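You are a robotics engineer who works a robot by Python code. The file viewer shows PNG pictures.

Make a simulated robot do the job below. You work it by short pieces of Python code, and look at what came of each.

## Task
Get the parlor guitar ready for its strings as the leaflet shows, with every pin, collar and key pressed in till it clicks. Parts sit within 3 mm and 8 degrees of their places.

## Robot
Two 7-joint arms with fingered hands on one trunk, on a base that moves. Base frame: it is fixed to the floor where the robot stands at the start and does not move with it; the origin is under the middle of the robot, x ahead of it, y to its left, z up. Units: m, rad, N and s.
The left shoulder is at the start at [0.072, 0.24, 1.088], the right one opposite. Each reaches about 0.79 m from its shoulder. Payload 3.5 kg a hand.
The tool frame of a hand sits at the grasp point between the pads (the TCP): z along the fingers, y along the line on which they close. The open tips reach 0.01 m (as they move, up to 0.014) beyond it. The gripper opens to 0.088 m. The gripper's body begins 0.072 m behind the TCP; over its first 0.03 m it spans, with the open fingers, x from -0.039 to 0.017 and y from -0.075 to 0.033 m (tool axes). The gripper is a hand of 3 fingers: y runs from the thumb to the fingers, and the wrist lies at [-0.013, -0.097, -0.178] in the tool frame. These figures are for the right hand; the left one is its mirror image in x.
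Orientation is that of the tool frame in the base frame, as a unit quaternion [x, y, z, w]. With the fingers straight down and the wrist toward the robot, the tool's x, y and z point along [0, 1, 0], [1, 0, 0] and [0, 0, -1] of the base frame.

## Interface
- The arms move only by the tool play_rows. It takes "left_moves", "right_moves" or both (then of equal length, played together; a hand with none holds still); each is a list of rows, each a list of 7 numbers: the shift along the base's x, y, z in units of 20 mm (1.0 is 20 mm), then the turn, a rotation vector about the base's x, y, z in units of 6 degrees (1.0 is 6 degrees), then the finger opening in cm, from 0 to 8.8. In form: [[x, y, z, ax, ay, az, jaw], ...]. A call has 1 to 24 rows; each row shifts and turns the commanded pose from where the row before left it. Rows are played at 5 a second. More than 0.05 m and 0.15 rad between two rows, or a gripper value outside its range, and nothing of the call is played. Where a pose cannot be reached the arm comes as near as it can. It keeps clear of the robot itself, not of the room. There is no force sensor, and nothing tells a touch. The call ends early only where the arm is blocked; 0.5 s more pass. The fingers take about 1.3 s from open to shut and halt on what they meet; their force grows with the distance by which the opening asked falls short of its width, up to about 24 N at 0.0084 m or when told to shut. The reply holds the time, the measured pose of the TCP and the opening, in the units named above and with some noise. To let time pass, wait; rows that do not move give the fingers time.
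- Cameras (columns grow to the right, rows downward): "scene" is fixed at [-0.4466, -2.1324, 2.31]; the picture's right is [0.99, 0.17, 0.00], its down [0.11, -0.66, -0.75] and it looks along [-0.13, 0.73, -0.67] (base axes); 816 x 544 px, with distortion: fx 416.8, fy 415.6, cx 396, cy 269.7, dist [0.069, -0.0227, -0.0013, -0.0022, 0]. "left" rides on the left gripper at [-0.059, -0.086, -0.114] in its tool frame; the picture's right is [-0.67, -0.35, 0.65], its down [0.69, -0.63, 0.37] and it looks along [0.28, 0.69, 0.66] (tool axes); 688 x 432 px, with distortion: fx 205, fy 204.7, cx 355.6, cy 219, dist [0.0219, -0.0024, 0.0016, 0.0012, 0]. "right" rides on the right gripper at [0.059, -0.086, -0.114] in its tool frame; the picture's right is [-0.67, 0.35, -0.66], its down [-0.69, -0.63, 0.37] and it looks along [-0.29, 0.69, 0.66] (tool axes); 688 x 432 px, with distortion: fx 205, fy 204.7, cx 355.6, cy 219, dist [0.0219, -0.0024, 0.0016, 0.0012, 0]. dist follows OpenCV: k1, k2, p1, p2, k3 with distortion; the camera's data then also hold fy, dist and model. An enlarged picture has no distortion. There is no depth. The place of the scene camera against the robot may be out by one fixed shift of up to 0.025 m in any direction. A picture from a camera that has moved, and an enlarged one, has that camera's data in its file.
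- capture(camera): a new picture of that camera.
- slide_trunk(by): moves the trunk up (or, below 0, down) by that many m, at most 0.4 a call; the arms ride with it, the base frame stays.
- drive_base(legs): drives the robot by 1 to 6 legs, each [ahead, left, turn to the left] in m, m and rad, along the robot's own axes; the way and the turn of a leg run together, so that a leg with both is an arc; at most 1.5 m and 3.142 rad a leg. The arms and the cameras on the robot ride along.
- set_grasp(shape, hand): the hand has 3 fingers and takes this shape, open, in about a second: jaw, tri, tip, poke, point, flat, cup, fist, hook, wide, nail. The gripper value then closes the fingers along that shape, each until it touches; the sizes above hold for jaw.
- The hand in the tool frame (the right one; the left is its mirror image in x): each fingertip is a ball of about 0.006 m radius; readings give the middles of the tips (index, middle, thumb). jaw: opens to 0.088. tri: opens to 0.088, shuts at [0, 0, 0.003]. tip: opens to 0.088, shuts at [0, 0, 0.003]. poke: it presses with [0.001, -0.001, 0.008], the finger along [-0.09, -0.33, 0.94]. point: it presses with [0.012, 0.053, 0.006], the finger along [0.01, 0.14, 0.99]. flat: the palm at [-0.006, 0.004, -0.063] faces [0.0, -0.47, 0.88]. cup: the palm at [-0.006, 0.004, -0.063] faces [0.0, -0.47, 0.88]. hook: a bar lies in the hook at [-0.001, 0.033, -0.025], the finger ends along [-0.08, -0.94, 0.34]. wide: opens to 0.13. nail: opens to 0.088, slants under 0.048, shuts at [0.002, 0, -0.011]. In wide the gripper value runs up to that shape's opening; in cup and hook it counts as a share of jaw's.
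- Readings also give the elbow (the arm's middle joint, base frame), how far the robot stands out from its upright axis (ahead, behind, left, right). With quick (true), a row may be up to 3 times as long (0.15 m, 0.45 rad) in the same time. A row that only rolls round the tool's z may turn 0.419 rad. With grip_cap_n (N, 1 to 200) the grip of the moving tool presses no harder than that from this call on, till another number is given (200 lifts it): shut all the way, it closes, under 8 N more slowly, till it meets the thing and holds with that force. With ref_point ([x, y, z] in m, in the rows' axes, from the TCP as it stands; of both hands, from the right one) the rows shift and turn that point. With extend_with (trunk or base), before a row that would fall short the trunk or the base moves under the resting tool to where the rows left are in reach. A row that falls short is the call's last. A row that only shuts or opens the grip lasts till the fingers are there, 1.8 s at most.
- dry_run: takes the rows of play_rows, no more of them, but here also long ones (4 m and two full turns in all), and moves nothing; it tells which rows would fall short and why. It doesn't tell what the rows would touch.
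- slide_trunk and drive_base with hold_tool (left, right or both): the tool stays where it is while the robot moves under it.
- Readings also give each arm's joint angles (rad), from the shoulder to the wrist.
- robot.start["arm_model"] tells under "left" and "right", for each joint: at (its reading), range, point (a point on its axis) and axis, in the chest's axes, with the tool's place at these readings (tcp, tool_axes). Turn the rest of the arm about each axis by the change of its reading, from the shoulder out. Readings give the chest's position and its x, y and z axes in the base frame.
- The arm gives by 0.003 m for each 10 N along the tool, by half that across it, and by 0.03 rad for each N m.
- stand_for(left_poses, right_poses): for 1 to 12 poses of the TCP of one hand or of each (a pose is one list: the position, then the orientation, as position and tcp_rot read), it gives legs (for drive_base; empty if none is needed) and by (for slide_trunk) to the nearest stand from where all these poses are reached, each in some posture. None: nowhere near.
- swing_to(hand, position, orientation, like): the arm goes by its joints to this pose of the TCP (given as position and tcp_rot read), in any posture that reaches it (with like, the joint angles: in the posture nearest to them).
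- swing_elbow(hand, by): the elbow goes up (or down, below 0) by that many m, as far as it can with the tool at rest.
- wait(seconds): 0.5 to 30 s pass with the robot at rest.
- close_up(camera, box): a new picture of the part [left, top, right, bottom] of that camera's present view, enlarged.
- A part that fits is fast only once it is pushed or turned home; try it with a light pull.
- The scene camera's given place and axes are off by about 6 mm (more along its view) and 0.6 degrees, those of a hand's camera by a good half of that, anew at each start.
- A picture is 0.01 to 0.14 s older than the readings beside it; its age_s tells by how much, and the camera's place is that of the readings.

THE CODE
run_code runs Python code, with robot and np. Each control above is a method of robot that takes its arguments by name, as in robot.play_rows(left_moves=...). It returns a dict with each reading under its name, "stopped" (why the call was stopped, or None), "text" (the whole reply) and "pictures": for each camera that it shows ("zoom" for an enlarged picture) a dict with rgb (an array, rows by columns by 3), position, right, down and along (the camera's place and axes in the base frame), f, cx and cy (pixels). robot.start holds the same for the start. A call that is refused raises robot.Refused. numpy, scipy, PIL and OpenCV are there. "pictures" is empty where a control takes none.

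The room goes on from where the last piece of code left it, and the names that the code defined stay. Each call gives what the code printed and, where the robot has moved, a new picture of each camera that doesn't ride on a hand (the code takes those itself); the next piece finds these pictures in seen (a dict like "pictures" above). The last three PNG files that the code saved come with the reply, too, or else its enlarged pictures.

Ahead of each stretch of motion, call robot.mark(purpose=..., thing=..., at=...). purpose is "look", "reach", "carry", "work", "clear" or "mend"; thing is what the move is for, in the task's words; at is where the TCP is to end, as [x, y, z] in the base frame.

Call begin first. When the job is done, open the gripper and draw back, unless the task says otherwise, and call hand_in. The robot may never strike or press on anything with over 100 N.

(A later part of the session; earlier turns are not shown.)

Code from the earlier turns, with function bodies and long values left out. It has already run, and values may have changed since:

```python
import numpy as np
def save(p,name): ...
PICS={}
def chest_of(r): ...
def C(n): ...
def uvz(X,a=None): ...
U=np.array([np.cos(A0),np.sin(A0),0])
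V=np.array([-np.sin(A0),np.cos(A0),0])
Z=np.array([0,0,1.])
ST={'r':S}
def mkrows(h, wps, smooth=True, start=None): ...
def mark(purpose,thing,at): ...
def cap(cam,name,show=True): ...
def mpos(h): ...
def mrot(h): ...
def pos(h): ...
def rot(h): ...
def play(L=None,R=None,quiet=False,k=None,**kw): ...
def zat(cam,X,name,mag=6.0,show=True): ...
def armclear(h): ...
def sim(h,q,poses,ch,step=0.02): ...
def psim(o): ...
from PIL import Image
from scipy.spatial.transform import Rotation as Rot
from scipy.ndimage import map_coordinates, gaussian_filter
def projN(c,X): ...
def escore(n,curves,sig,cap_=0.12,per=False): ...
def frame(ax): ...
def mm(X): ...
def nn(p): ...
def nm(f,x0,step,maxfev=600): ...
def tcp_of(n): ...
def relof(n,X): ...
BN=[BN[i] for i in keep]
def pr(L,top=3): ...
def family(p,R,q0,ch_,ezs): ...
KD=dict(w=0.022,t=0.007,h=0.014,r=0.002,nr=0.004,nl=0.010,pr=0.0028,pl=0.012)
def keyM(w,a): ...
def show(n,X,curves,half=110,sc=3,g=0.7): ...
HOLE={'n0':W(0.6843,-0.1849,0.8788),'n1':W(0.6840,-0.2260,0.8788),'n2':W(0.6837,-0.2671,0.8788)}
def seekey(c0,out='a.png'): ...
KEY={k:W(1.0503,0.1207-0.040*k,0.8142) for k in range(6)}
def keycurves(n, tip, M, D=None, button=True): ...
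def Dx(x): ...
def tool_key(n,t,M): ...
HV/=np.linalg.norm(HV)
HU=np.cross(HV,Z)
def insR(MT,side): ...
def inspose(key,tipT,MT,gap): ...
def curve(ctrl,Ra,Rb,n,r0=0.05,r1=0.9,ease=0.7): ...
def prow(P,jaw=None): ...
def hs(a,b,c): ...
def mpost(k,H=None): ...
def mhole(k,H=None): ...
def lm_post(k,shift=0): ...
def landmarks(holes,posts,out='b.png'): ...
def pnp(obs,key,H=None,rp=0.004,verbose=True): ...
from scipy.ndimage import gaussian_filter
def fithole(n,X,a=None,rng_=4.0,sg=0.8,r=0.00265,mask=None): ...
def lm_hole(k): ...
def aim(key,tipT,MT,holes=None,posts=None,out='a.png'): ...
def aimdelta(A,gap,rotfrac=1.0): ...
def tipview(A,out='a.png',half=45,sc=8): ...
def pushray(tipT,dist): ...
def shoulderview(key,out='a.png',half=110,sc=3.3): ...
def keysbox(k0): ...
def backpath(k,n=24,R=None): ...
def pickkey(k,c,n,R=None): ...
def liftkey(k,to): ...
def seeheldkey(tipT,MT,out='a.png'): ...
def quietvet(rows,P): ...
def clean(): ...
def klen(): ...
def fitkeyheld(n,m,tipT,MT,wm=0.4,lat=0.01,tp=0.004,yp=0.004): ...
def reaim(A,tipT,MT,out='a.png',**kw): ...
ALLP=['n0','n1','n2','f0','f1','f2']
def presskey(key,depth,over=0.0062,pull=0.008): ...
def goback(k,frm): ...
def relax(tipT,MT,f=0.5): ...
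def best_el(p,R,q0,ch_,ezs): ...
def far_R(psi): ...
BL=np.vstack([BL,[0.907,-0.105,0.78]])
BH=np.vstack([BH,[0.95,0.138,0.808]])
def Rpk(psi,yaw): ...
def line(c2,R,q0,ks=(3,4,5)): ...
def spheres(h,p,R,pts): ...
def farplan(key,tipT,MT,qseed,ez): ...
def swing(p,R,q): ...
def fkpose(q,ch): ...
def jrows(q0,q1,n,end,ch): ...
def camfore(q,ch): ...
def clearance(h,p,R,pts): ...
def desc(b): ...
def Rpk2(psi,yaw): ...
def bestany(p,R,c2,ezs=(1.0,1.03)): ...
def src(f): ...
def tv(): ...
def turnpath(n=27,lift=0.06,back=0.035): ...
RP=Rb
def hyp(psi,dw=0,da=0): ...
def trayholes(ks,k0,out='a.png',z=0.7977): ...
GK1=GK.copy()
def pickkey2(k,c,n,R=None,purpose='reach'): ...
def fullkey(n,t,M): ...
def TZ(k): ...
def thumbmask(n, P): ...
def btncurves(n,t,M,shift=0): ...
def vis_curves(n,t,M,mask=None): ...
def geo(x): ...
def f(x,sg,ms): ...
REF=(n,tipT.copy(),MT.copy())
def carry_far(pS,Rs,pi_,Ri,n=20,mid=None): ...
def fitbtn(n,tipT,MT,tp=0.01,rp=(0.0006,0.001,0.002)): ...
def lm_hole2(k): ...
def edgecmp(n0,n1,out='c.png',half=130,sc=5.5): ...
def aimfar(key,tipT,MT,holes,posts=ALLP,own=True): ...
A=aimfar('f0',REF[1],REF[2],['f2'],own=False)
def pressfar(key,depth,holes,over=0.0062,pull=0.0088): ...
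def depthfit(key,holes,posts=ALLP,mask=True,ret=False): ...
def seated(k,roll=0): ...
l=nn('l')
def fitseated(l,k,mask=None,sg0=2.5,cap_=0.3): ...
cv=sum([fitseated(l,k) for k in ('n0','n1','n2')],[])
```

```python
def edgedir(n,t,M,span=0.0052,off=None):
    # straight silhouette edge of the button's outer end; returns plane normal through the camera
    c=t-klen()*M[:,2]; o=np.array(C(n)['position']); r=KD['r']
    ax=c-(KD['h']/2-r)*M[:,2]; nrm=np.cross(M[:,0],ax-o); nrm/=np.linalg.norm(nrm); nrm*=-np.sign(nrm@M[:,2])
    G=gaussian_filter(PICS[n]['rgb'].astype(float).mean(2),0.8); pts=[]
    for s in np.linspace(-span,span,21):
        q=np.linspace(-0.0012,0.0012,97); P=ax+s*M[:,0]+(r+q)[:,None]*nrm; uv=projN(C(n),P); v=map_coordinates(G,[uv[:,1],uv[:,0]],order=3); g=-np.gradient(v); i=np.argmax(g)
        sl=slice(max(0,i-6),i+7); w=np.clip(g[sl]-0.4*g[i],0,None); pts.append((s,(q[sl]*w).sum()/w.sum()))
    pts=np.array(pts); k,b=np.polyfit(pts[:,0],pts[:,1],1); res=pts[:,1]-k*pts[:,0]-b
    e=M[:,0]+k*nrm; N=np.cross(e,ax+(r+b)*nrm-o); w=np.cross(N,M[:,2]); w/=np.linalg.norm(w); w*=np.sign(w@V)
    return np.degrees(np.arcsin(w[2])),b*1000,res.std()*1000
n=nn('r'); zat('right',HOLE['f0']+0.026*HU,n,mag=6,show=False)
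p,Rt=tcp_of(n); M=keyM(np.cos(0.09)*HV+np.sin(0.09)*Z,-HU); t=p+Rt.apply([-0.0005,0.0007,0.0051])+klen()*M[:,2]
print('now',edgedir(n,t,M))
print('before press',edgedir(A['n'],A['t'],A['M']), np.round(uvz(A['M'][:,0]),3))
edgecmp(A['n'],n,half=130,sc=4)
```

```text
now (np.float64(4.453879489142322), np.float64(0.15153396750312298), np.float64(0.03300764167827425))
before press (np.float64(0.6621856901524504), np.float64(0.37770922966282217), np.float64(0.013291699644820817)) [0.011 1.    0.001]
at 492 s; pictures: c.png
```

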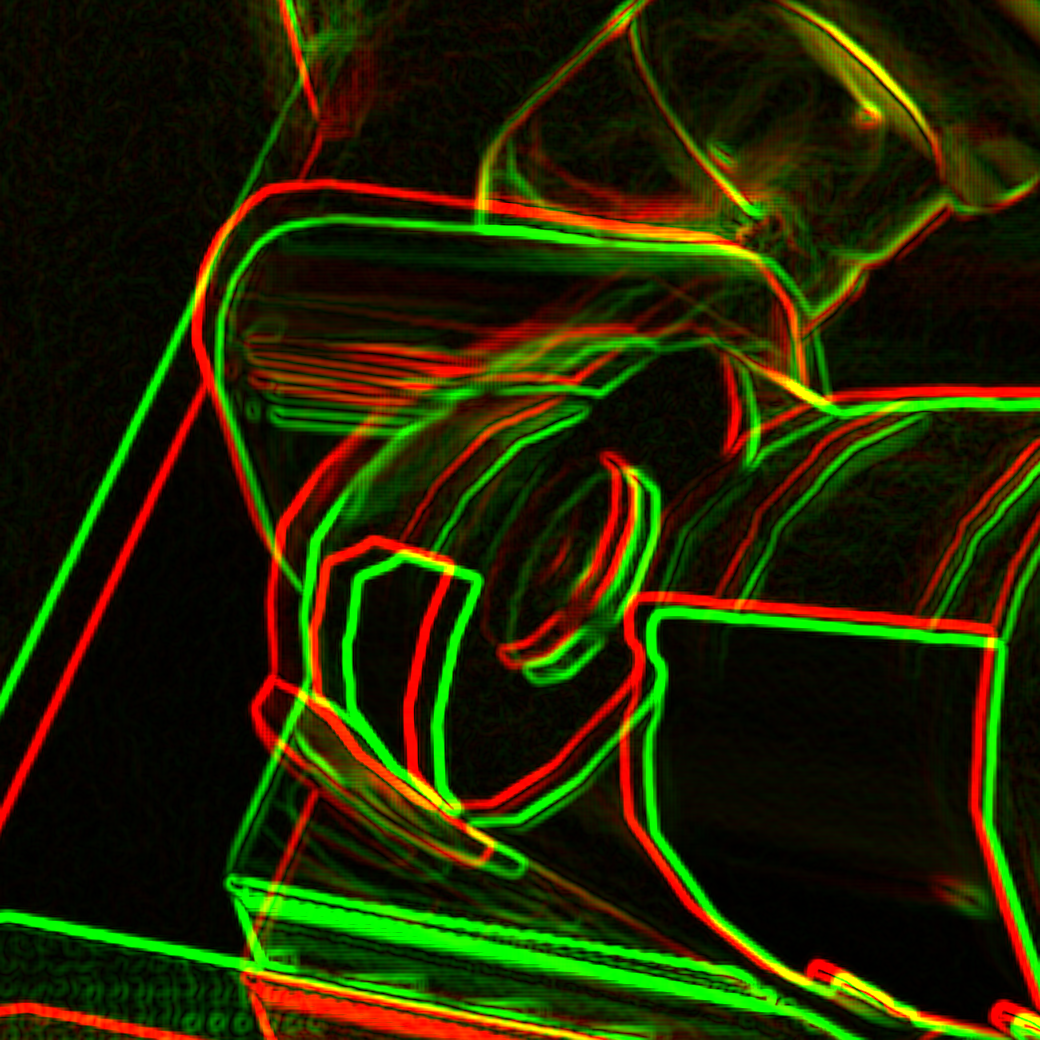

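```python
def addbox(name,lo,hi):
    global BL,BH
    BN.append(name); BL=np.vstack([BL,lo]); BH=np.vstack([BH,hi])
ch=chest_of(ST['r']); q0=np.array(ST['r']['right_joint angles'])
GK=GK1+0.005*RP.inv().apply(U)+0.0025*RP.inv().apply(-Z); print(np.round(GK*1000,1))
ODO=np.array([0.0015*U-0.0003*V-0.0015*Z])[0]
def topick(k,yaw,psi=52,h=0.036,n=19):
    R=Rpk2(psi,yaw); hv=KEY[k]+ODO-R.apply(GK)+h*Z; p0=pos('right'); tz=rot('right').apply([0,0,1.0])
    ctrl=[p0,p0-0.05*tz+0.01*U,p0+0.13*U+0.05*Z,hv+0.05*Z-0.05*U,hv+0.02*Z,hv]
    return curve(ctrl,rot('right'),R,n,r0=0.12,r1=0.95),hv,R
i=BN.index('keys'); BL[i][1]=-0.044; BH[i][1]=-0.035
for yaw in (0,5):
    P,hv,R=topick(5,yaw); print('yaw',yaw); o=sim('right',q0,P+[(hv-0.036*Z,R)],ch); psim(o[1::2])
    for b in family(hv-0.036*Z,R,o[-1][4],ch,[1.0,1.02,1.04,1.06]): pr([b])
```

```text
[ 1.3 -0.8  8.5]
yaw 0
  err   0.0 clr   35 cam/forearm    margin 0.49 minq6 2.04 q [ 2.11  1.24 -1.79  1.28 -1.03  2.04 -2.51] elbow [ 0.63 -0.43  1.03]
  err   0.0 clr   35 cam/forearm    margin 0.63 minq6 1.87 q [ 2.18  1.27 -1.79  1.3  -1.07  1.87 -2.31] elbow [ 0.63 -0.44  1.04]
  err   0.0 clr   35 cam/forearm    margin 0.70 minq6 1.67 q [ 2.27  1.26 -1.8   1.34 -1.16  1.67 -2.04] elbow [ 0.62 -0.43  1.06]
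  err   0.0 clr   35 cam/forearm    margin 0.61 minq6 1.50 q [ 2.36  1.19 -1.82  1.37 -1.3   1.5  -1.74] elbow [ 0.63 -0.41  1.08]
  err   0.0 clr   35 cam/forearm    margin 0.54 minq6 1.37 q [ 2.43  1.08 -1.88  1.38 -1.47  1.37 -1.43] elbow [ 0.64 -0.38  1.1 ]
  err   0.0 clr   35 cam/forearm    margin 0.48 minq6 1.31 q [ 2.48  0.91 -1.96  1.34 -1.67  1.31 -1.12] elbow [ 0.65 -0.33  1.11]
  err   0.0 clr   35 cam/forearm    margin 0.46 minq6 1.32 q [ 2.5   0.71 -2.06  1.24 -1.85  1.33 -0.86] elbow [ 0.67 -0.27  1.11]
  err   0.0 clr   35 cam/forearm    margin 0.39 minq6 1.39 q [ 2.48  0.48 -2.18  1.08 -1.99  1.41 -0.68] elbow [ 0.68 -0.21  1.09]
  err   0.0 clr   35 cam/forearm    margin 0.25 minq6 1.51 q [ 2.41  0.26 -2.32  0.86 -2.09  1.54 -0.59] elbow [ 0.68 -0.15  1.04]
  err   0.0 clr   24 fore/neck      margin 0.24 minq6 1.52 q [ 2.33  0.22 -2.33  0.82 -2.12  1.52 -0.53] elbow [ 0.68 -0.15  1.02]
   clr   19 fore/head    mg 0.41 q [ 2.23  0.29 -2.05  0.83 -2.46  1.68 -0.63] el [ 0.69 -0.17  1.  ]
   clr   25 fore/neck    mg 0.17 q [ 2.34  0.2  -2.4   0.82 -2.03  1.48 -0.51] el [ 0.68 -0.14  1.02]
   clr   25 pip/trays    mg 0.01 q [ 2.39  0.14 -2.56  0.82 -1.84  1.39 -0.48] el [ 0.67 -0.13  1.03]
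   clr   25 pip/trays    mg 0.01 q [ 2.39  0.14 -2.56  0.82 -1.84  1.39 -0.48] el [ 0.67 -0.13  1.03]
yaw 5
  err   0.0 clr   35 cam/forearm    margin 0.49 minq6 2.04 q [ 2.11  1.24 -1.79  1.28 -1.03  2.04 -2.51] elbow [ 0.63 -0.43  1.03]
  err   0.0 clr   35 cam/forearm    margin 0.62 minq6 1.87 q [ 2.18  1.27 -1.79  1.3  -1.07  1.87 -2.32] elbow [ 0.63 -0.44  1.04]
  err   0.0 clr   35 cam/forearm    margin 0.70 minq6 1.67 q [ 2.26  1.26 -1.79  1.33 -1.16  1.67 -2.07] elbow [ 0.62 -0.43  1.06]
  err   0.0 clr   35 cam/forearm    margin 0.62 minq6 1.49 q [ 2.34  1.2  -1.81  1.36 -1.28  1.49 -1.78] elbow [ 0.63 -0.41  1.08]
  err   0.0 clr   35 cam/forearm    margin 0.55 minq6 1.35 q [ 2.42  1.09 -1.87  1.38 -1.46  1.35 -1.47] elbow [ 0.64 -0.38  1.09]
  err   0.0 clr   35 cam/forearm    margin 0.50 minq6 1.27 q [ 2.47  0.94 -1.95  1.36 -1.66  1.27 -1.16] elbow [ 0.65 -0.34  1.1 ]
  err   0.0 clr   35 cam/forearm    margin 0.47 minq6 1.26 q [ 2.5   0.75 -2.05  1.28 -1.86  1.27 -0.88] elbow [ 0.67 -0.28  1.11]
  err   0.0 clr   35 cam/forearm    margin 0.41 minq6 1.32 q [ 2.48  0.54 -2.16  1.15 -2.02  1.34 -0.67] elbow [ 0.67 -0.22  1.09]
  err   0.0 clr   35 cam/forearm    margin 0.28 minq6 1.43 q [ 2.43  0.33 -2.29  0.99 -2.14  1.46 -0.54] elbow [ 0.68 -0.17  1.06]
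  err   0.0 clr   26 pip/trays      margin 0.26 minq6 1.44 q [ 2.35  0.29 -2.31  0.96 -2.17  1.44 -0.47] elbow [ 0.68 -0.16  1.03]
   clr   16 fore/head    mg 0.23 q [ 2.19  0.39 -1.91  0.96 -2.63  1.69 -0.64] el [ 0.7 -0.2  1. ]
   clr   26 fore/neck    mg 0.43 q [ 2.29  0.34 -2.14  0.96 -2.37  1.55 -0.53] el [ 0.69 -0.18  1.02]
   clr   26 pip/trays    mg 0.10 q [ 2.41  0.23 -2.47  0.95 -1.98  1.33 -0.42] el [ 0.68 -0.15  1.04]
   clr   26 pip/trays    mg 0.01 q [ 2.43  0.19 -2.56  0.95 -1.87  1.27 -0.4 ] el [ 0.67 -0.14  1.04]
at 492 s; pictures: none, as the robot has not moved
```

```python
cap('left','l_now'); print(projN(C('l_now'),KEY[4]),projN(C('l_now'),KEY[5]))
l=nn('l'); zat('left',0.5*(KEY[4]+KEY[5]),l,mag=6,show=False); save(PICS[l],'b.png')
```

```text
[324.0159 144.1691] [327.8178 133.3936]
at 492 s; pictures: l_now.png, b.png
```

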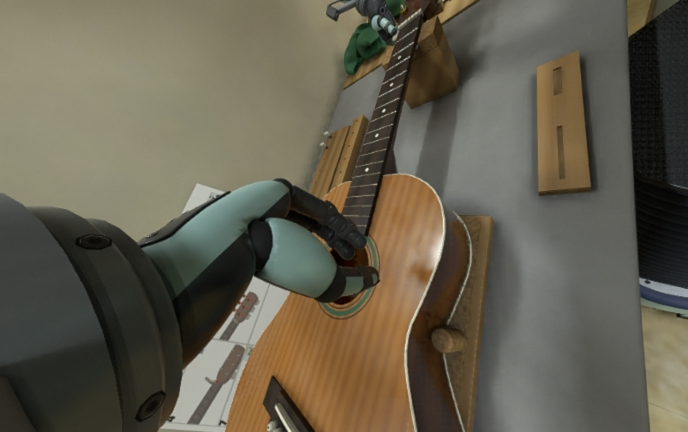

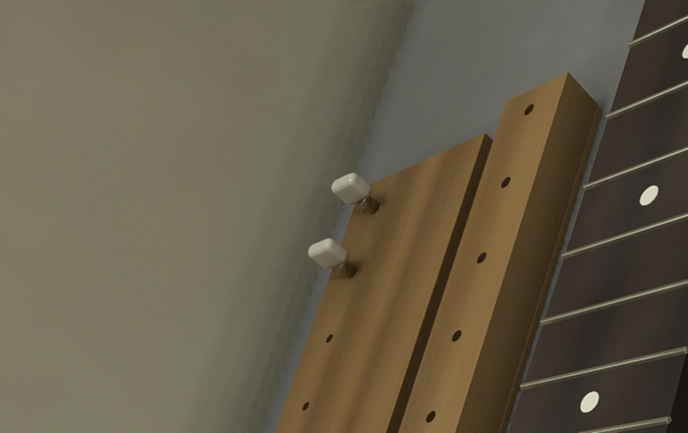

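```python
GK=np.array([-0.0002,0.0002,0.0051])
mark('clear','key',pos('right')-0.028*rot('right').apply([0,0,1.0]))
tz=rot('right').apply([0,0,1.0])
play(R=mkrows('right',[dict(d=0*Z,jaw=2.0,n=1)],smooth=False),k=0.2,grip_cap_n=7,quiet=True)
play(R=mkrows('right',[dict(d=-0.026*tz+0.004*U,n=2)],smooth=False),k=0.2)
im=depthfit('f0',['f1','f2'],mask=False)
n=nn('r'); zat('right',HOLE['f0']+0.012*HU,n,mag=6,show=False)
Image.fromarray(np.hstack([show(n,HOLE['f0']+0.012*HU,[],half=150,sc=2.4),im])).save('a.png')
```

```text
right meas [ 807.9 -212.2  877. ] est [ 806.5 -212.   877.2] drot [ 0.1   0.19 -0.21] open 0.0204 elbow [ 0.631 -0.438  1.029] q [2.098, 1.239, -1.798, 1.23, -1.059, 2.091, -2.566] t 494.7
f0 depth 9.41 mm roll -4.7 deg [0.38 0.03] score 0.45 wide [0.008 0.997 0.082] tool centre [-5.4 -0.2 35.3] lm [0.97, 0.65, 0.5, 0.49, 0.54, 0.51, 0.52]
at 495 s; pictures: scene, a.png
```

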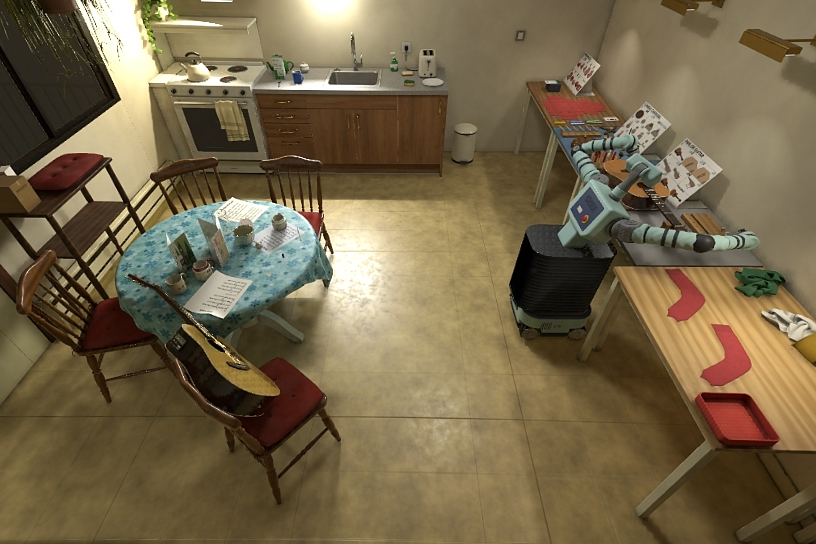

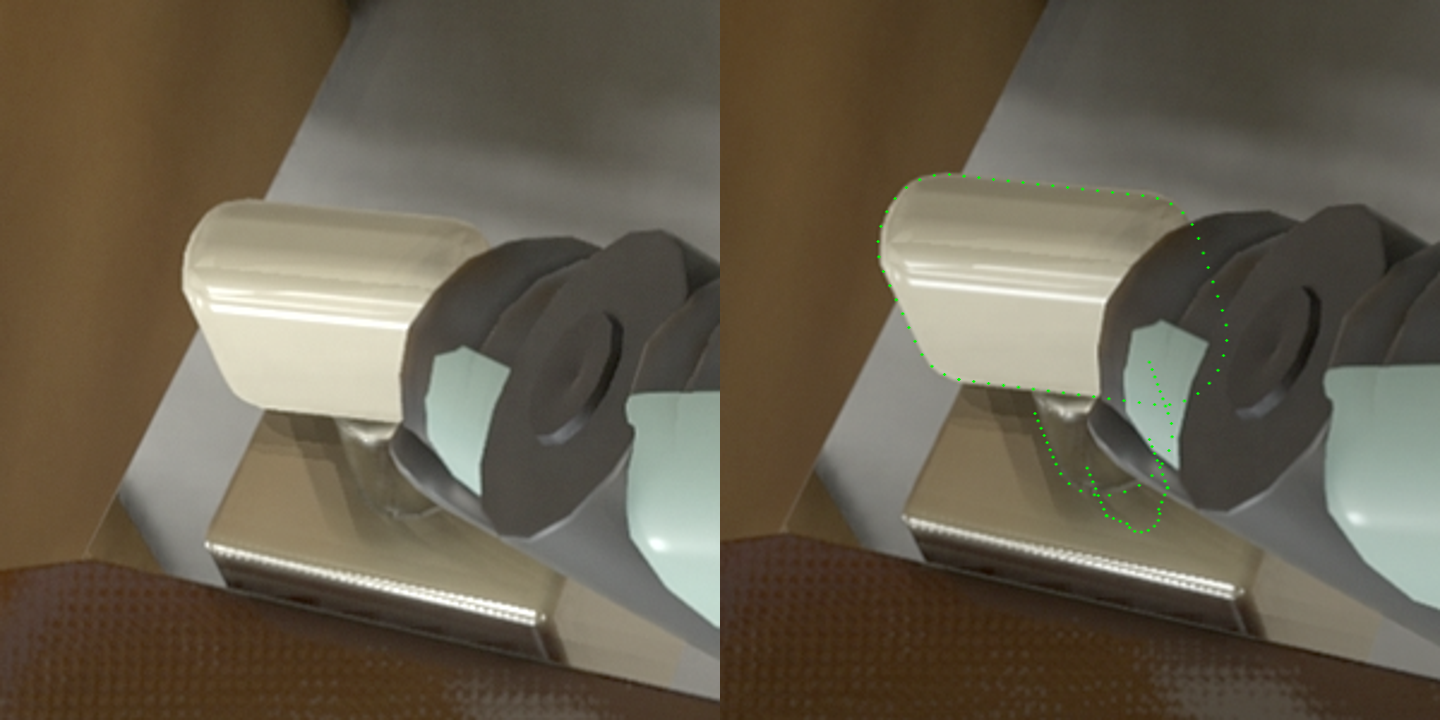

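```python
addbox('keyf0',[0.764,-0.197,0.872],[0.791,-0.174,0.883])
def topick(k,yaw,psi=52,h=0.036,n=18):
    R=Rpk2(psi,yaw); hv=KEY[k]+ODO-R.apply(GK)+h*Z; p0=pos('right'); tz=rot('right').apply([0,0,1.0])
    ctrl=[p0,p0-0.01*tz+0.04*U+0.01*Z,p0+0.13*U+0.06*Z,hv+0.05*Z-0.05*U,hv+0.02*Z,hv]
    return curve(ctrl,rot('right'),R,n,r0=0.03,r1=0.95),hv,R
P,hv,R5=topick(5,0); rows=prow(P,2.0)
if quietvet(rows,P):
    mark('reach','key',hv-0.036*Z)
    r=play(R=rows,k=0.6); print(r['stopped'],armclear('right'))
    cap('right','r_now')
    c4,M4,n4,m4=seekey(KEY[4])
    q1=np.array(r['right_joint angles']); psim(sim('right',q1,[(hv-0.036*Z,R5)],chest_of(r)))
```

```text
min clr (np.float64(0.03526996546919601), 'cam/forearm') min margin 0.28 max err 0.2 step 22.8 7.2
  err   0.2 clr   35 cam/forearm    margin 0.28 minq6 1.55 q [ 2.36  0.24 -2.29  0.8  -2.13  1.55 -0.62] elbow [ 0.68 -0.15  1.03]
every row is in reach
right meas [1048.   -76.5  853.2] est [1047.9  -79.4  852. ] drot [-0.12  0.01 -0.12] open 0.0207 elbow [ 0.679 -0.15   1.034] q [2.356, 0.253, -2.253, 0.805, -2.168, 1.581, -0.625] t 498.7
None (np.float64(0.03540591026689046), 'cam/forearm')
key [1051.   -37.9  813.3] yaw -1.0 score 1.0 tool [-30.9 -37.5  26.2] pic tcp [1049.4  -75.5  853.8]
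  err   0.2 clr   21 fore/neck      margin 0.30 minq6 1.54 q [ 2.27  0.22 -2.26  0.76 -2.19  1.54 -0.57] elbow [ 0.68 -0.15  1.01]
at 499 s; pictures: scene, r_now.png, a.png
```

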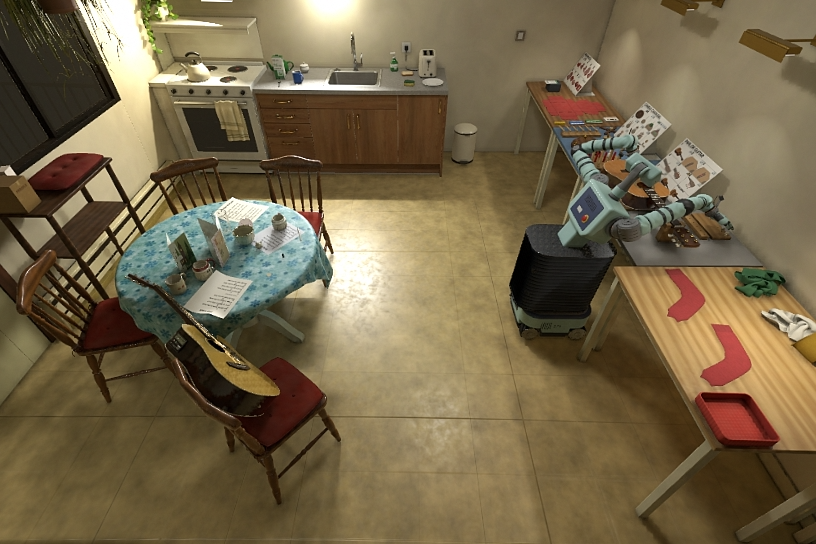

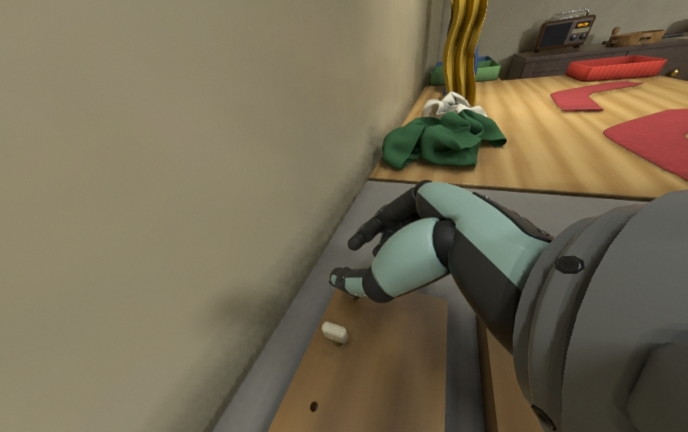

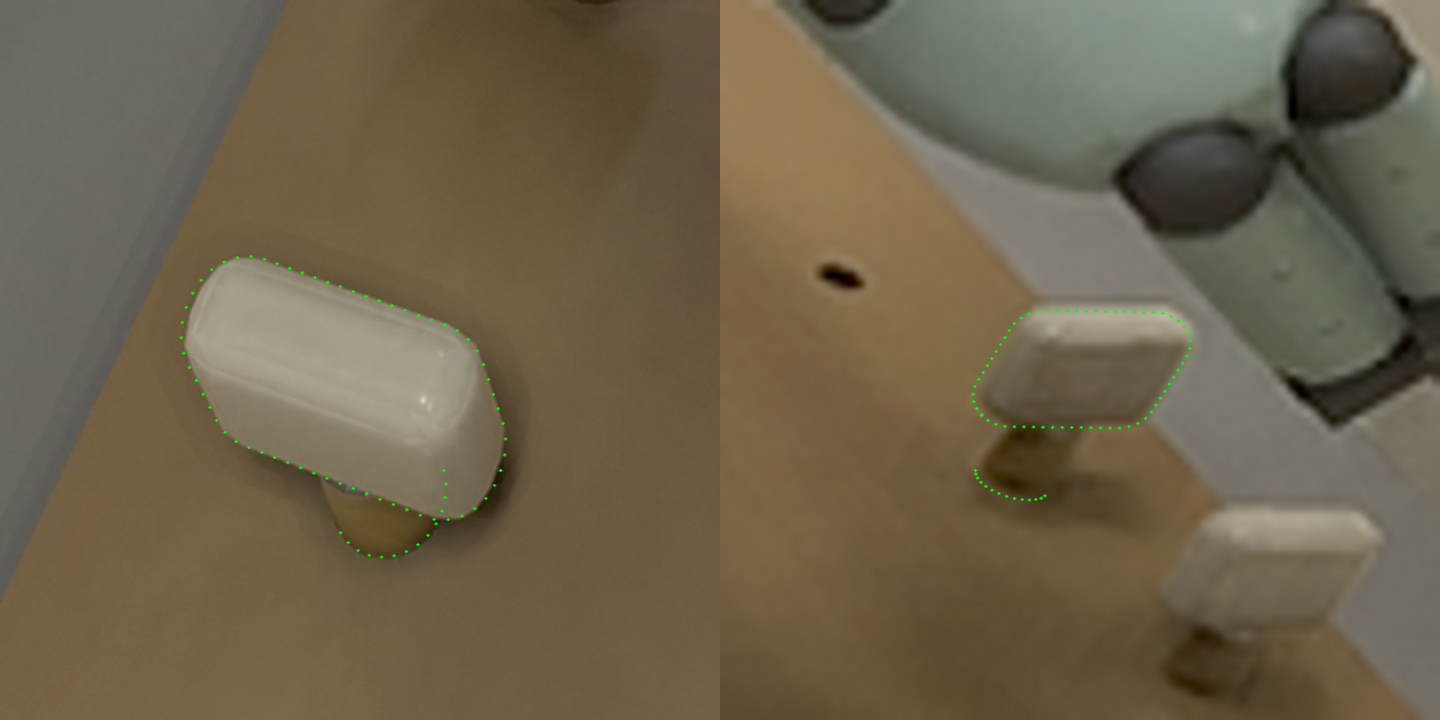

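```python
GK=np.array([0.0007,-0.0009,0.0056])
pickkey2(5,c4-0.04*V,n4,R5)
c,M,n,m=seekey(c4-0.04*V)
```

```text
[ -3.2  -3.4 -37.6] [ -2.5  -2.5 -35. ]
right meas [1045.6  -80.6  815.7] est [1044.8  -81.1  815.1] drot [-0.12  0.01 -0.12] open 0.0207 elbow [ 0.682 -0.154  1.02 ] q [2.306, 0.246, -2.265, 0.841, -2.197, 1.553, -0.534] t 499.5
(np.float64(0.0253941593623052), 'fore/neck')
key [1051.5  -81.6  810.8] yaw -0.2 score 0.71 tool [-0.4  0.8  6.9] pic tcp [1046.3  -80.7  815.3]
at 500 s; pictures: scene, a.png
```

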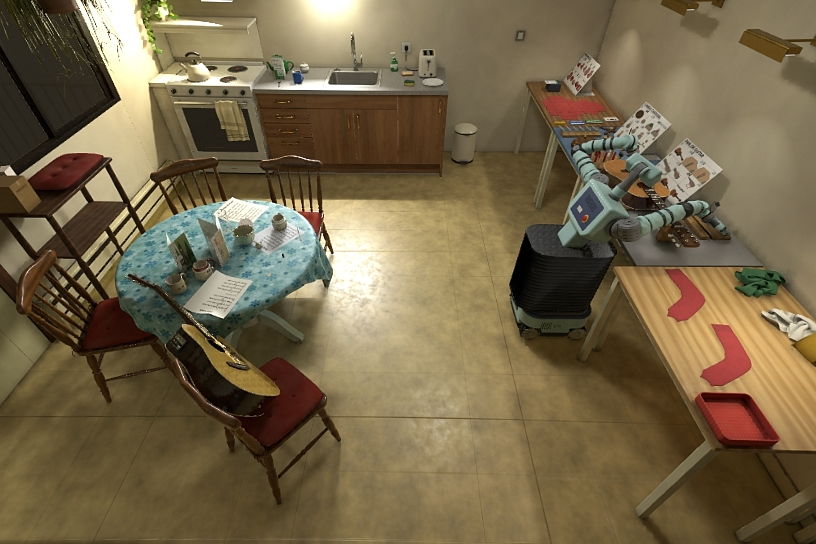

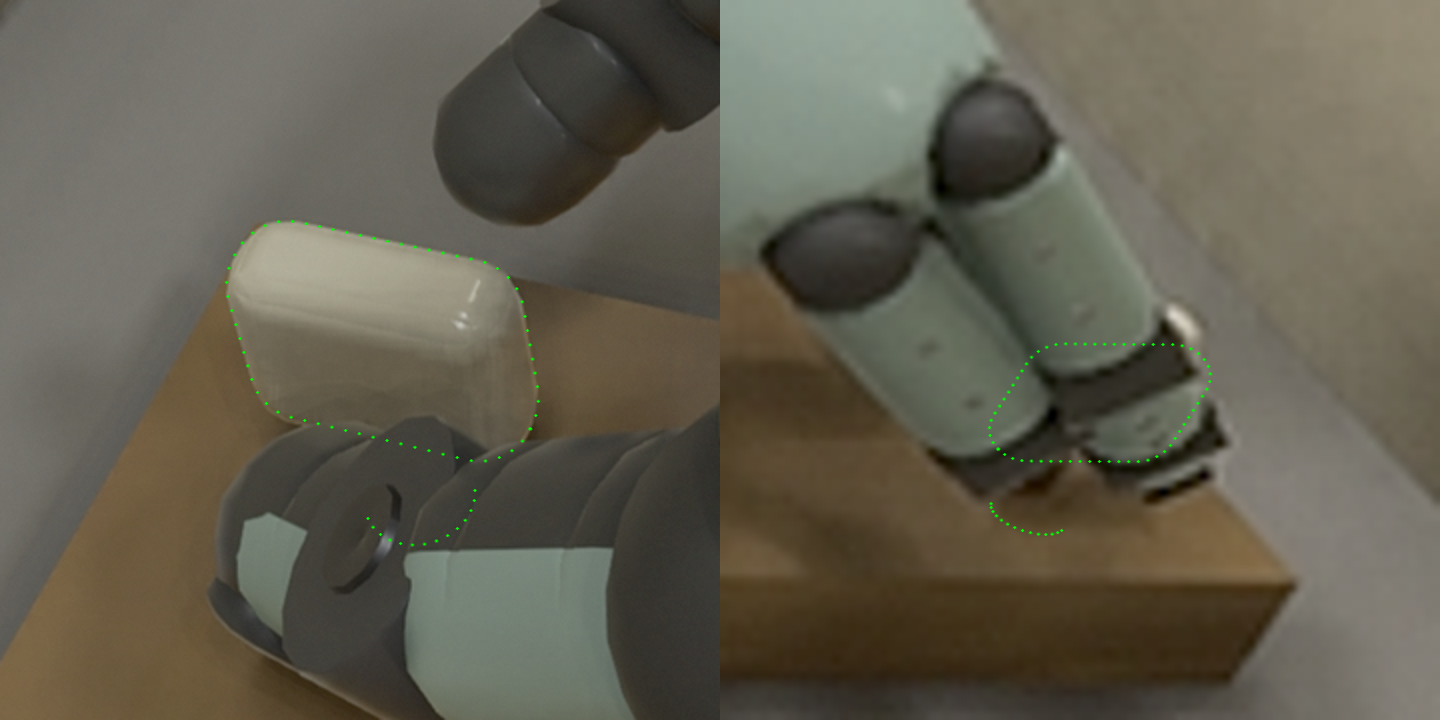

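```python
liftkey(5,'f1')
def fit3(k,holesR,holesS,holesL,tipT0,MT0_,out='a.png',wl=0.7):
    cK,nK=trayholes(holesR,k,out='/tmp/x.jpg'); shR=cK-(KD['nl']+KD['h']/2)*Z-TZ(k)
    SH={}
    for cam,nm_,hs_ in (('scene','s',holesS),('left','l',holesL)):
        k_=nn(nm_); zat(cam,TZ(k)+0.02*Z,k_,mag=6,show=False); sh=[]
        for j in hs_:
            uv,Y,s=fithole(k_,TZ(j),a=Z,sg=0.6); print(cam,j,mm(Y-TZ(j)),round(s,2))
            if s>0.35: sh.append(Y-TZ(j))
        SH[cam]=(k_,np.mean(sh,axis=0) if sh else np.zeros(3))
    n=nn('r'); zat('right',mpos('right')+mrot('right').apply([0,0,0.006]),n,mag=6,show=False)
    p,Rt=tcp_of(n); M0=Rt.as_matrix()@MT0_; c0=p+Rt.apply(tipT0)-klen()*M0[:,2]
    ks_,ss_=SH['scene']; kl_,sl_=SH['left']
    def geo(x):
        M=Rot.from_rotvec(M0@x[3:6]*0.03).as_matrix()@M0; return c0+1e-3*(M0@x[:3])+klen()*M[:,2],M
    def f(x,sg,ms):
        t,M=geo(x)
        s=escore(n,vis_curves(n,t,M,ms)[0],sg*1.3,0.15)+0.7*escore(ks_,keycurves(ks_,t-shR+ss_,M,button=False),0.7,0.3)+wl*escore(kl_,keycurves(kl_,t-shR+sl_,M,button=False),0.8,0.15)
        return -s+0.0003*x[3]**2+0.001*x[4]**2+0.001*x[5]**2+0.001*(x[:3]**2).sum()
    res=[]
    for x0 in ([0,0,0,0,0,0],[-1.2,0,0.5,2,0,0],[-1.2,0,0.5,-2,0,0],[0,0,1,0,2,0],[0,0,1,0,-2,0]):
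        x=np.array(x0,float)
        for sg in (3.5,2,1.1):
            ms=vis_curves(n,*geo(x))[1]; x,s=nm(lambda x:f(x,sg,ms),x,[.4]*6,maxfev=600)
        res.append((s,x)); print(round(s,3),np.round(x,2))
    x=max(res,key=lambda a:a[0])[1]; t,M=geo(x)
    tipT,MT=tool_key(n,t,M); print(np.round(tipT*1000,1),np.round(MT,3),'centre',np.round((tipT-klen()*MT[:,2])*1000,1))
    Xt=t-0.016*M[:,2]
    Image.fromarray(np.vstack([np.hstack([show(n,Xt,[],half=120,sc=3),show(n,Xt,fullkey(n,t,M),half=120,sc=3)]),np.hstack([show(ks_,Xt,fullkey(ks_,t-shR+ss_,M),half=30,sc=12),show(kl_,Xt,fullkey(kl_,t-shR+sl_,M),half=52,sc=360/52)])])).save(out)
    return n,tipT,MT
REF0=REF
REF=fit3(5,[3,5],[3,5],[3,5],REF0[1],REF0[2])
```

```text
right meas [1045.7  -80.4  815.9] est [1044.9  -81.   815.2] drot [ 0.06  0.1  -0.16] open 0.0027 elbow [ 0.682 -0.154  1.02 ] q [2.306, 0.248, -2.265, 0.841, -2.197, 1.553, -0.536] t 501.2
[[0.0019, 0.0072, 0.0033], [-0.0075, -0.0026, -0.0447], [0.0001, -0.0088, 0.002]] 0.0027
right meas [1044.6  -82.   845.2] est [1045.   -81.   845.3] drot [-0.11 -0.   -0.09] open 0.003 elbow [ 0.68  -0.157  1.035] q [2.361, 0.274, -2.26, 0.864, -2.178, 1.573, -0.579] t 502.5
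[[0.0021, 0.0059, 0.0025], [-0.0069, -0.0026, -0.048], [0.0001, -0.0088, 0.002]] 0.003
shift [-0.4 -0.4 -0.9] yaw mrad -1.8 res [ 0.1  0.3 -0.1 -0.3] [np.float64(0.92), np.float64(0.93)]
scene 3 [0.2 0.2 0.5] 0.61
scene 5 [0.  0.3 0.4] 0.62
left 3 [-0.2  0.7 -1.1] 0.53
left 5 [-0.2  0.8 -1.4] 0.58
1.98 [ 0.63 -0.65 -0.47 -0.07  0.44 -1.63]
1.98 [ 0.64 -0.64 -0.47 -0.06  0.44 -1.62]
1.98 [ 0.63 -0.66 -0.48 -0.08  0.44 -1.58]
1.98 [ 0.64 -0.64 -0.45 -0.03  0.45 -1.62]
1.98 [ 0.64 -0.64 -0.46 -0.04  0.45 -1.62]
[-18.7   0.1  20.3] [[ 0.619  0.09  -0.781]
 [-0.099  0.994  0.037]
 [ 0.78   0.055  0.624]] centre [ 1.5 -0.9  4.1]
at 502 s; pictures: scene, a.png
```

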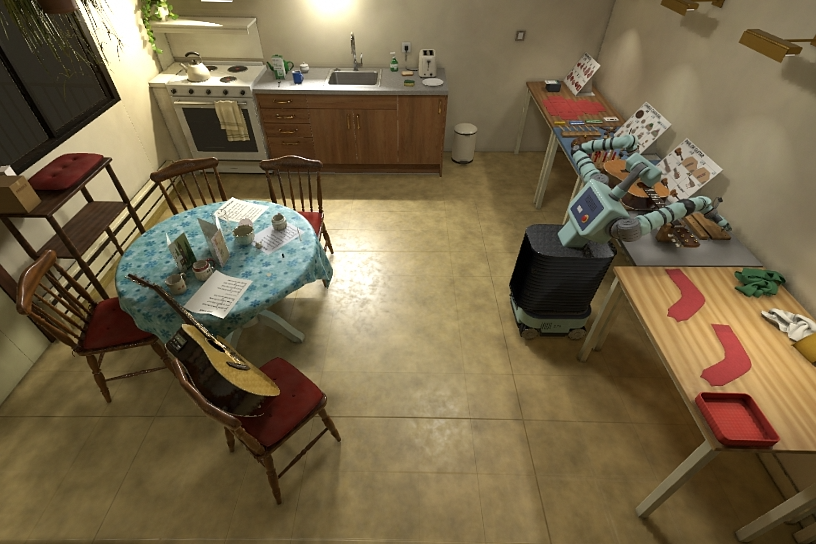

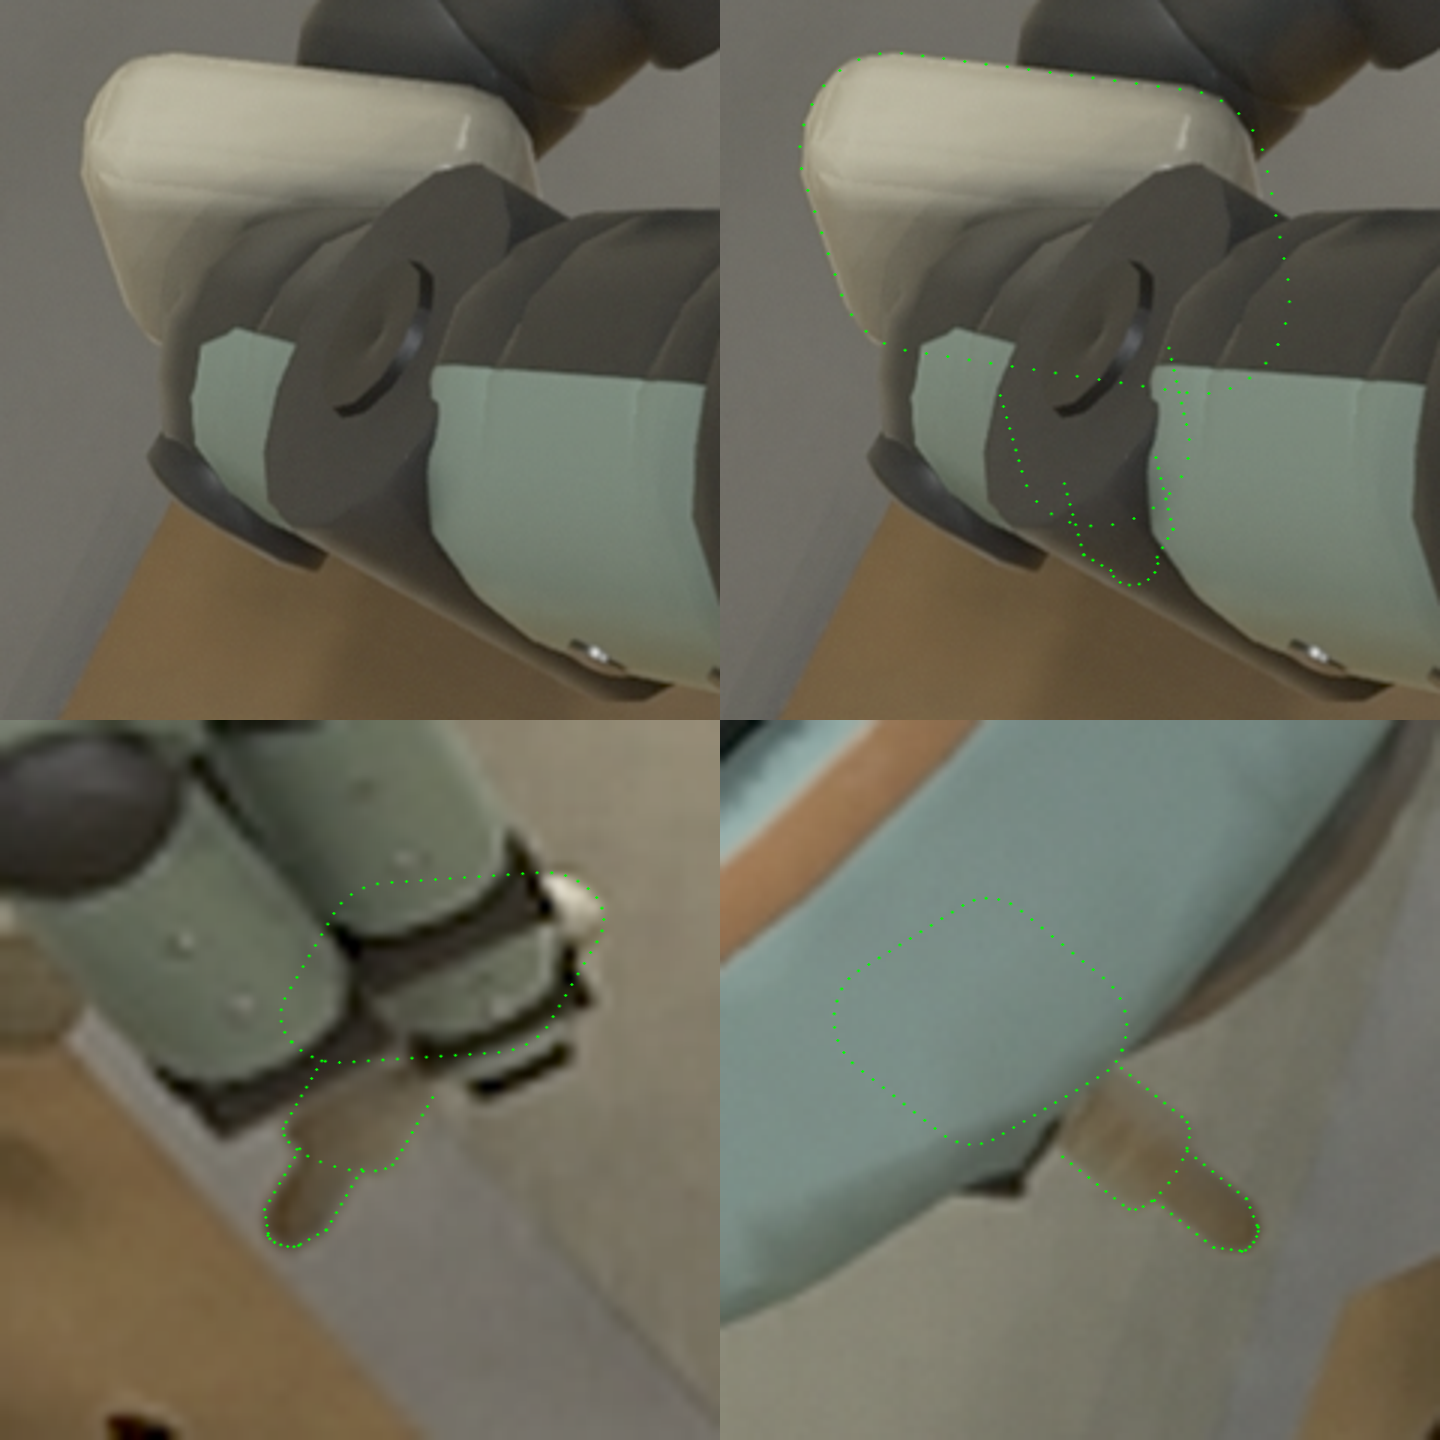

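```python
edgecmp(REF0[0],REF[0],half=130,sc=5)
def width(n,tipT,MT):
    p,Rt=tcp_of(n); t=p+Rt.apply(tipT); M=Rt.as_matrix()@MT; B=btncurves(n,t,M); v=thumbmask(n,B); c=C(n); uv=projN(c,B); tg=np.gradient(uv,axis=0); nr=np.c_[tg[:,1],-tg[:,0]]; nr/=np.linalg.norm(nr,axis=1,keepdims=True)
    nr*=np.sign(((uv-uv.mean(0))*nr).sum(1))[:,None]
    G=gaussian_filter(PICS[n]['rgb'].astype(float),(0.7,0.7,0)); out=[]
    for i in np.where(v)[0]:
        q=np.linspace(-5,4,37); P=uv[i]+q[:,None]*nr[i]; g=np.linalg.norm([np.gradient(map_coordinates(G[...,k],[P[:,1],P[:,0]],order=3)) for k in range(3)],axis=0); out.append((int(np.degrees(np.arctan2(nr[i,1],nr[i,0]))),float(q[np.argmax(g)])))
    return out
print(width(*REF0)); print(width(*REF))
```

```text
[(137, -1.5), (150, 0.75), (159, 0.25), (161, 0.25), (161, 0.25), (161, 0.0), (161, 0.0), (161, -0.25), (164, -0.25), (173, -1.5), (-173, -2.25), (-161, -1.5), (-152, -1.5), (-142, -1.0), (-129, -0.75), (-117, 0.0), (-104, -0.5), (-92, -0.75), (-83, -0.25), (-80, 0.0), (-80, 0.0), (-80, 0.0), (-80, 0.0), (-80, 0.25), (-80, 0.5), (-80, 0.5), (-80, 0.75), (-80, 0.75), (-80, 1.0), (-80, 1.0), (-80, 1.0), (-80, 1.25), (-80, 1.25), (-76, 1.5), (-65, 1.0), (-53, 1.0), (-41, 0.0), (-29, -0.5), (-17, -1.5), (-12, -3.5), (-11, -5.0)]
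[(123, 0.0), (137, 0.5), (150, 0.25), (159, 0.25), (162, 0.25), (162, 0.5), (162, 0.5), (162, 0.5), (162, 0.5), (165, 0.75), (174, -1.0), (-173, -1.25), (-161, -0.25), (-152, -0.25), (-141, -0.25), (-129, 0.5), (-116, 0.75), (-104, -0.25), (-91, -0.25), (-84, -0.25), (-82, -0.25), (-82, 0.0), (-82, 0.25), (-82, 0.25), (-82, 0.25), (-82, 0.5), (-82, 0.5), (-82, 0.5), (-82, 0.5), (-82, 0.75), (-82, 1.0), (-82, 1.0), (-82, 1.0), (-82, 1.25), (-77, 0.75), (-66, 0.25), (-54, -0.5), (-42, -1.75), (-29, -2.0), (-18, -3.25), (-11, -5.0)]
at 502 s; pictures: c.png
```

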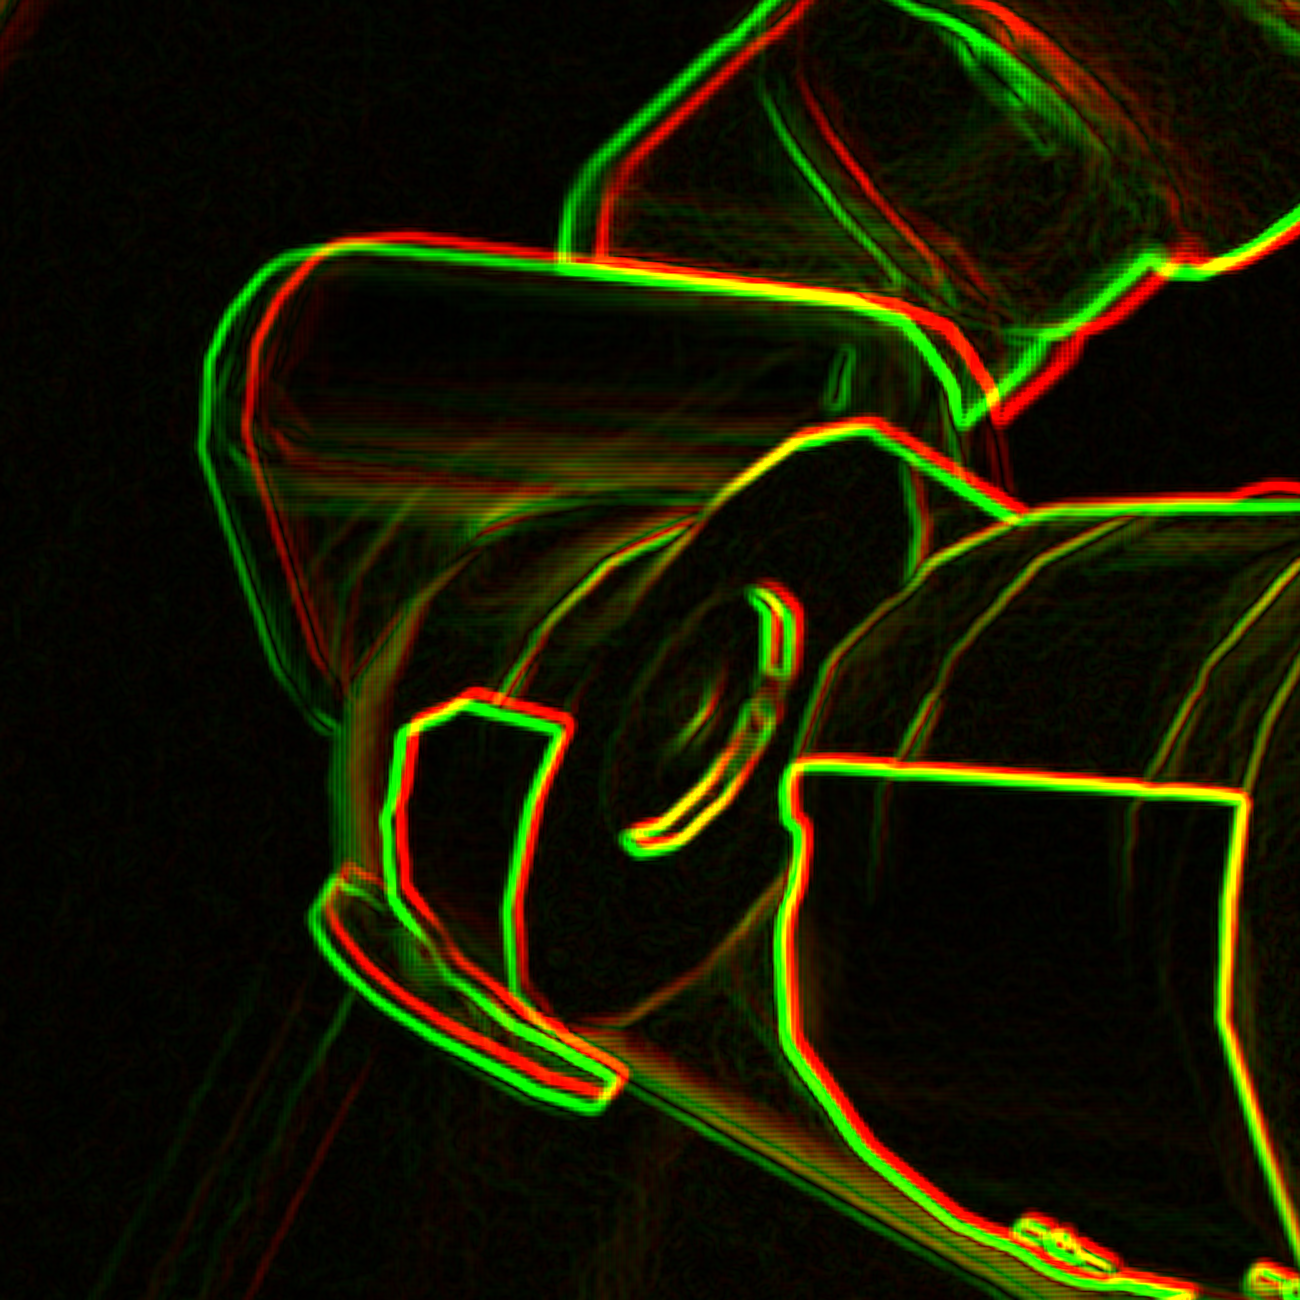

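```python
REF=(REF[0],REF[1]+0.0003*np.array([-0.44,0.485,0.755]),REF[2])
ROLL=[-3.0]
_insR0=insR
def insR(MT,side): 
    R=_insR0(MT,side)
    return Rot.from_rotvec(np.radians(ROLL[0])*HU)*R if side<0 else R
def tohole(key,gap=0.009,n=20):
    pi_,Ri=inspose(key,REF[1],REF[2],gap); pi_=pi_+0.0017*U-0.0004*V-0.0016*Z; p0=pos('right')
    ctrl=[p0,p0+0.05*Z-0.01*U,p0+0.06*Z-0.09*U-0.05*V,pi_+0.12*U+0.04*Z,pi_+0.05*U+0.003*Z,pi_]
    return curve(ctrl,rot('right'),Ri,n,r0=0.06,r1=0.93),pi_,Ri
P,pi_,Ri=tohole('f1'); rows=prow(P,0.0)
print([mm(p) for p,_ in P[:5]])
psim(sim('right',np.array(ST['r']['right_joint angles']),P+[(pi_-0.024*HU,Ri)],chest_of(ST['r']))[-2:])
if quietvet(rows,P):
    mark('carry','key',pi_-0.009*HU)
    r=play(R=rows,k=0.5,grip_cap_n=7); print(r['stopped'],armclear('right'),r['right_fingertips'])
    A=aimfar('f1',REF[1],REF[2],['f2']); edgecmp(REF[0],A['n'],half=130,sc=3.5)
```

```text
[array([1043.2,  -81.5,  851.4]), array([1039.2,  -83.2,  859.6]), array([1032.2,  -87.2,  868.5]), array([1022.7,  -93.9,  876.8]), array([1011.2, -103.1,  883.9])]
  err   0.1 clr   35 cam/forearm    margin 0.40 minq6 2.16 q [ 2.14  1.24 -1.87  1.2  -1.16  2.16 -2.61] elbow [ 0.63 -0.43  1.04]
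  err   0.0 clr   21 pip/head       margin 0.45 minq6 2.07 q [ 2.15  1.32 -1.85  1.36 -1.13  2.07 -2.51] elbow [ 0.61 -0.45  1.04]
min clr (np.float64(0.03526996319169024), 'cam/forearm') min margin 0.31 max err 0.1 step 21.3 6.7
  err   0.1 clr   35 cam/forearm    margin 0.40 minq6 2.16 q [ 2.14  1.24 -1.87  1.2  -1.16  2.16 -2.61] elbow [ 0.63 -0.43  1.04]
every row is in reach
right meas [ 803.1 -231.8  876.1] est [ 802.  -231.8  876.8] drot [ 0.27 -0.15  0.18] open 0.0018 elbow [ 0.625 -0.436  1.037] q [2.128, 1.253, -1.827, 1.222, -1.178, 2.164, -2.594] t 507.0
None (np.float64(0.035271868723369314), 'cam/forearm') [[0.0012, 0.0069, 0.0043], [-0.0073, -0.0013, -0.0484], [0.0016, -0.0083, 0.0018]]
hole shift [ 1.2 -1.7 -0.4] rot mrad [-0.2  1.1  1.9] res [ 0.4 -0.1  0.   0.4  0.1 -0.  -0.6 -0.   0.1  0.1 -0.1 -0.1 -0.2 -0. ] sd [0.46 0.11 0.21]
own hole [ 0.   0.1 -0. ] 0.94 32
hole shift [ 1.3 -1.7 -0.3] rot mrad [-0.2  0.7  2.4] res [ 0.2  0.   0.1  0.5  0.1 -0.  -0.6 -0.1  0.1  0.3 -0.1  0.1 -0.1  0.   0.1 -0.2] sd [0.38 0.07 0.19]
button fit [ 0.15  0.46 -0.05  2.67 -1.1   0.93] 0.6 lm [0.98, 0.62, 0.54, 0.43, 0.53, 0.52, 0.52]
HOLE-TIP [-10.2  -0.2   0.9] axis [-1.     0.007 -0.002] wide [ 0.007  0.999 -0.047] HU [ 1.    -0.006 -0.001]
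at 507 s; pictures: scene, lm.png, a.png, c.png
```

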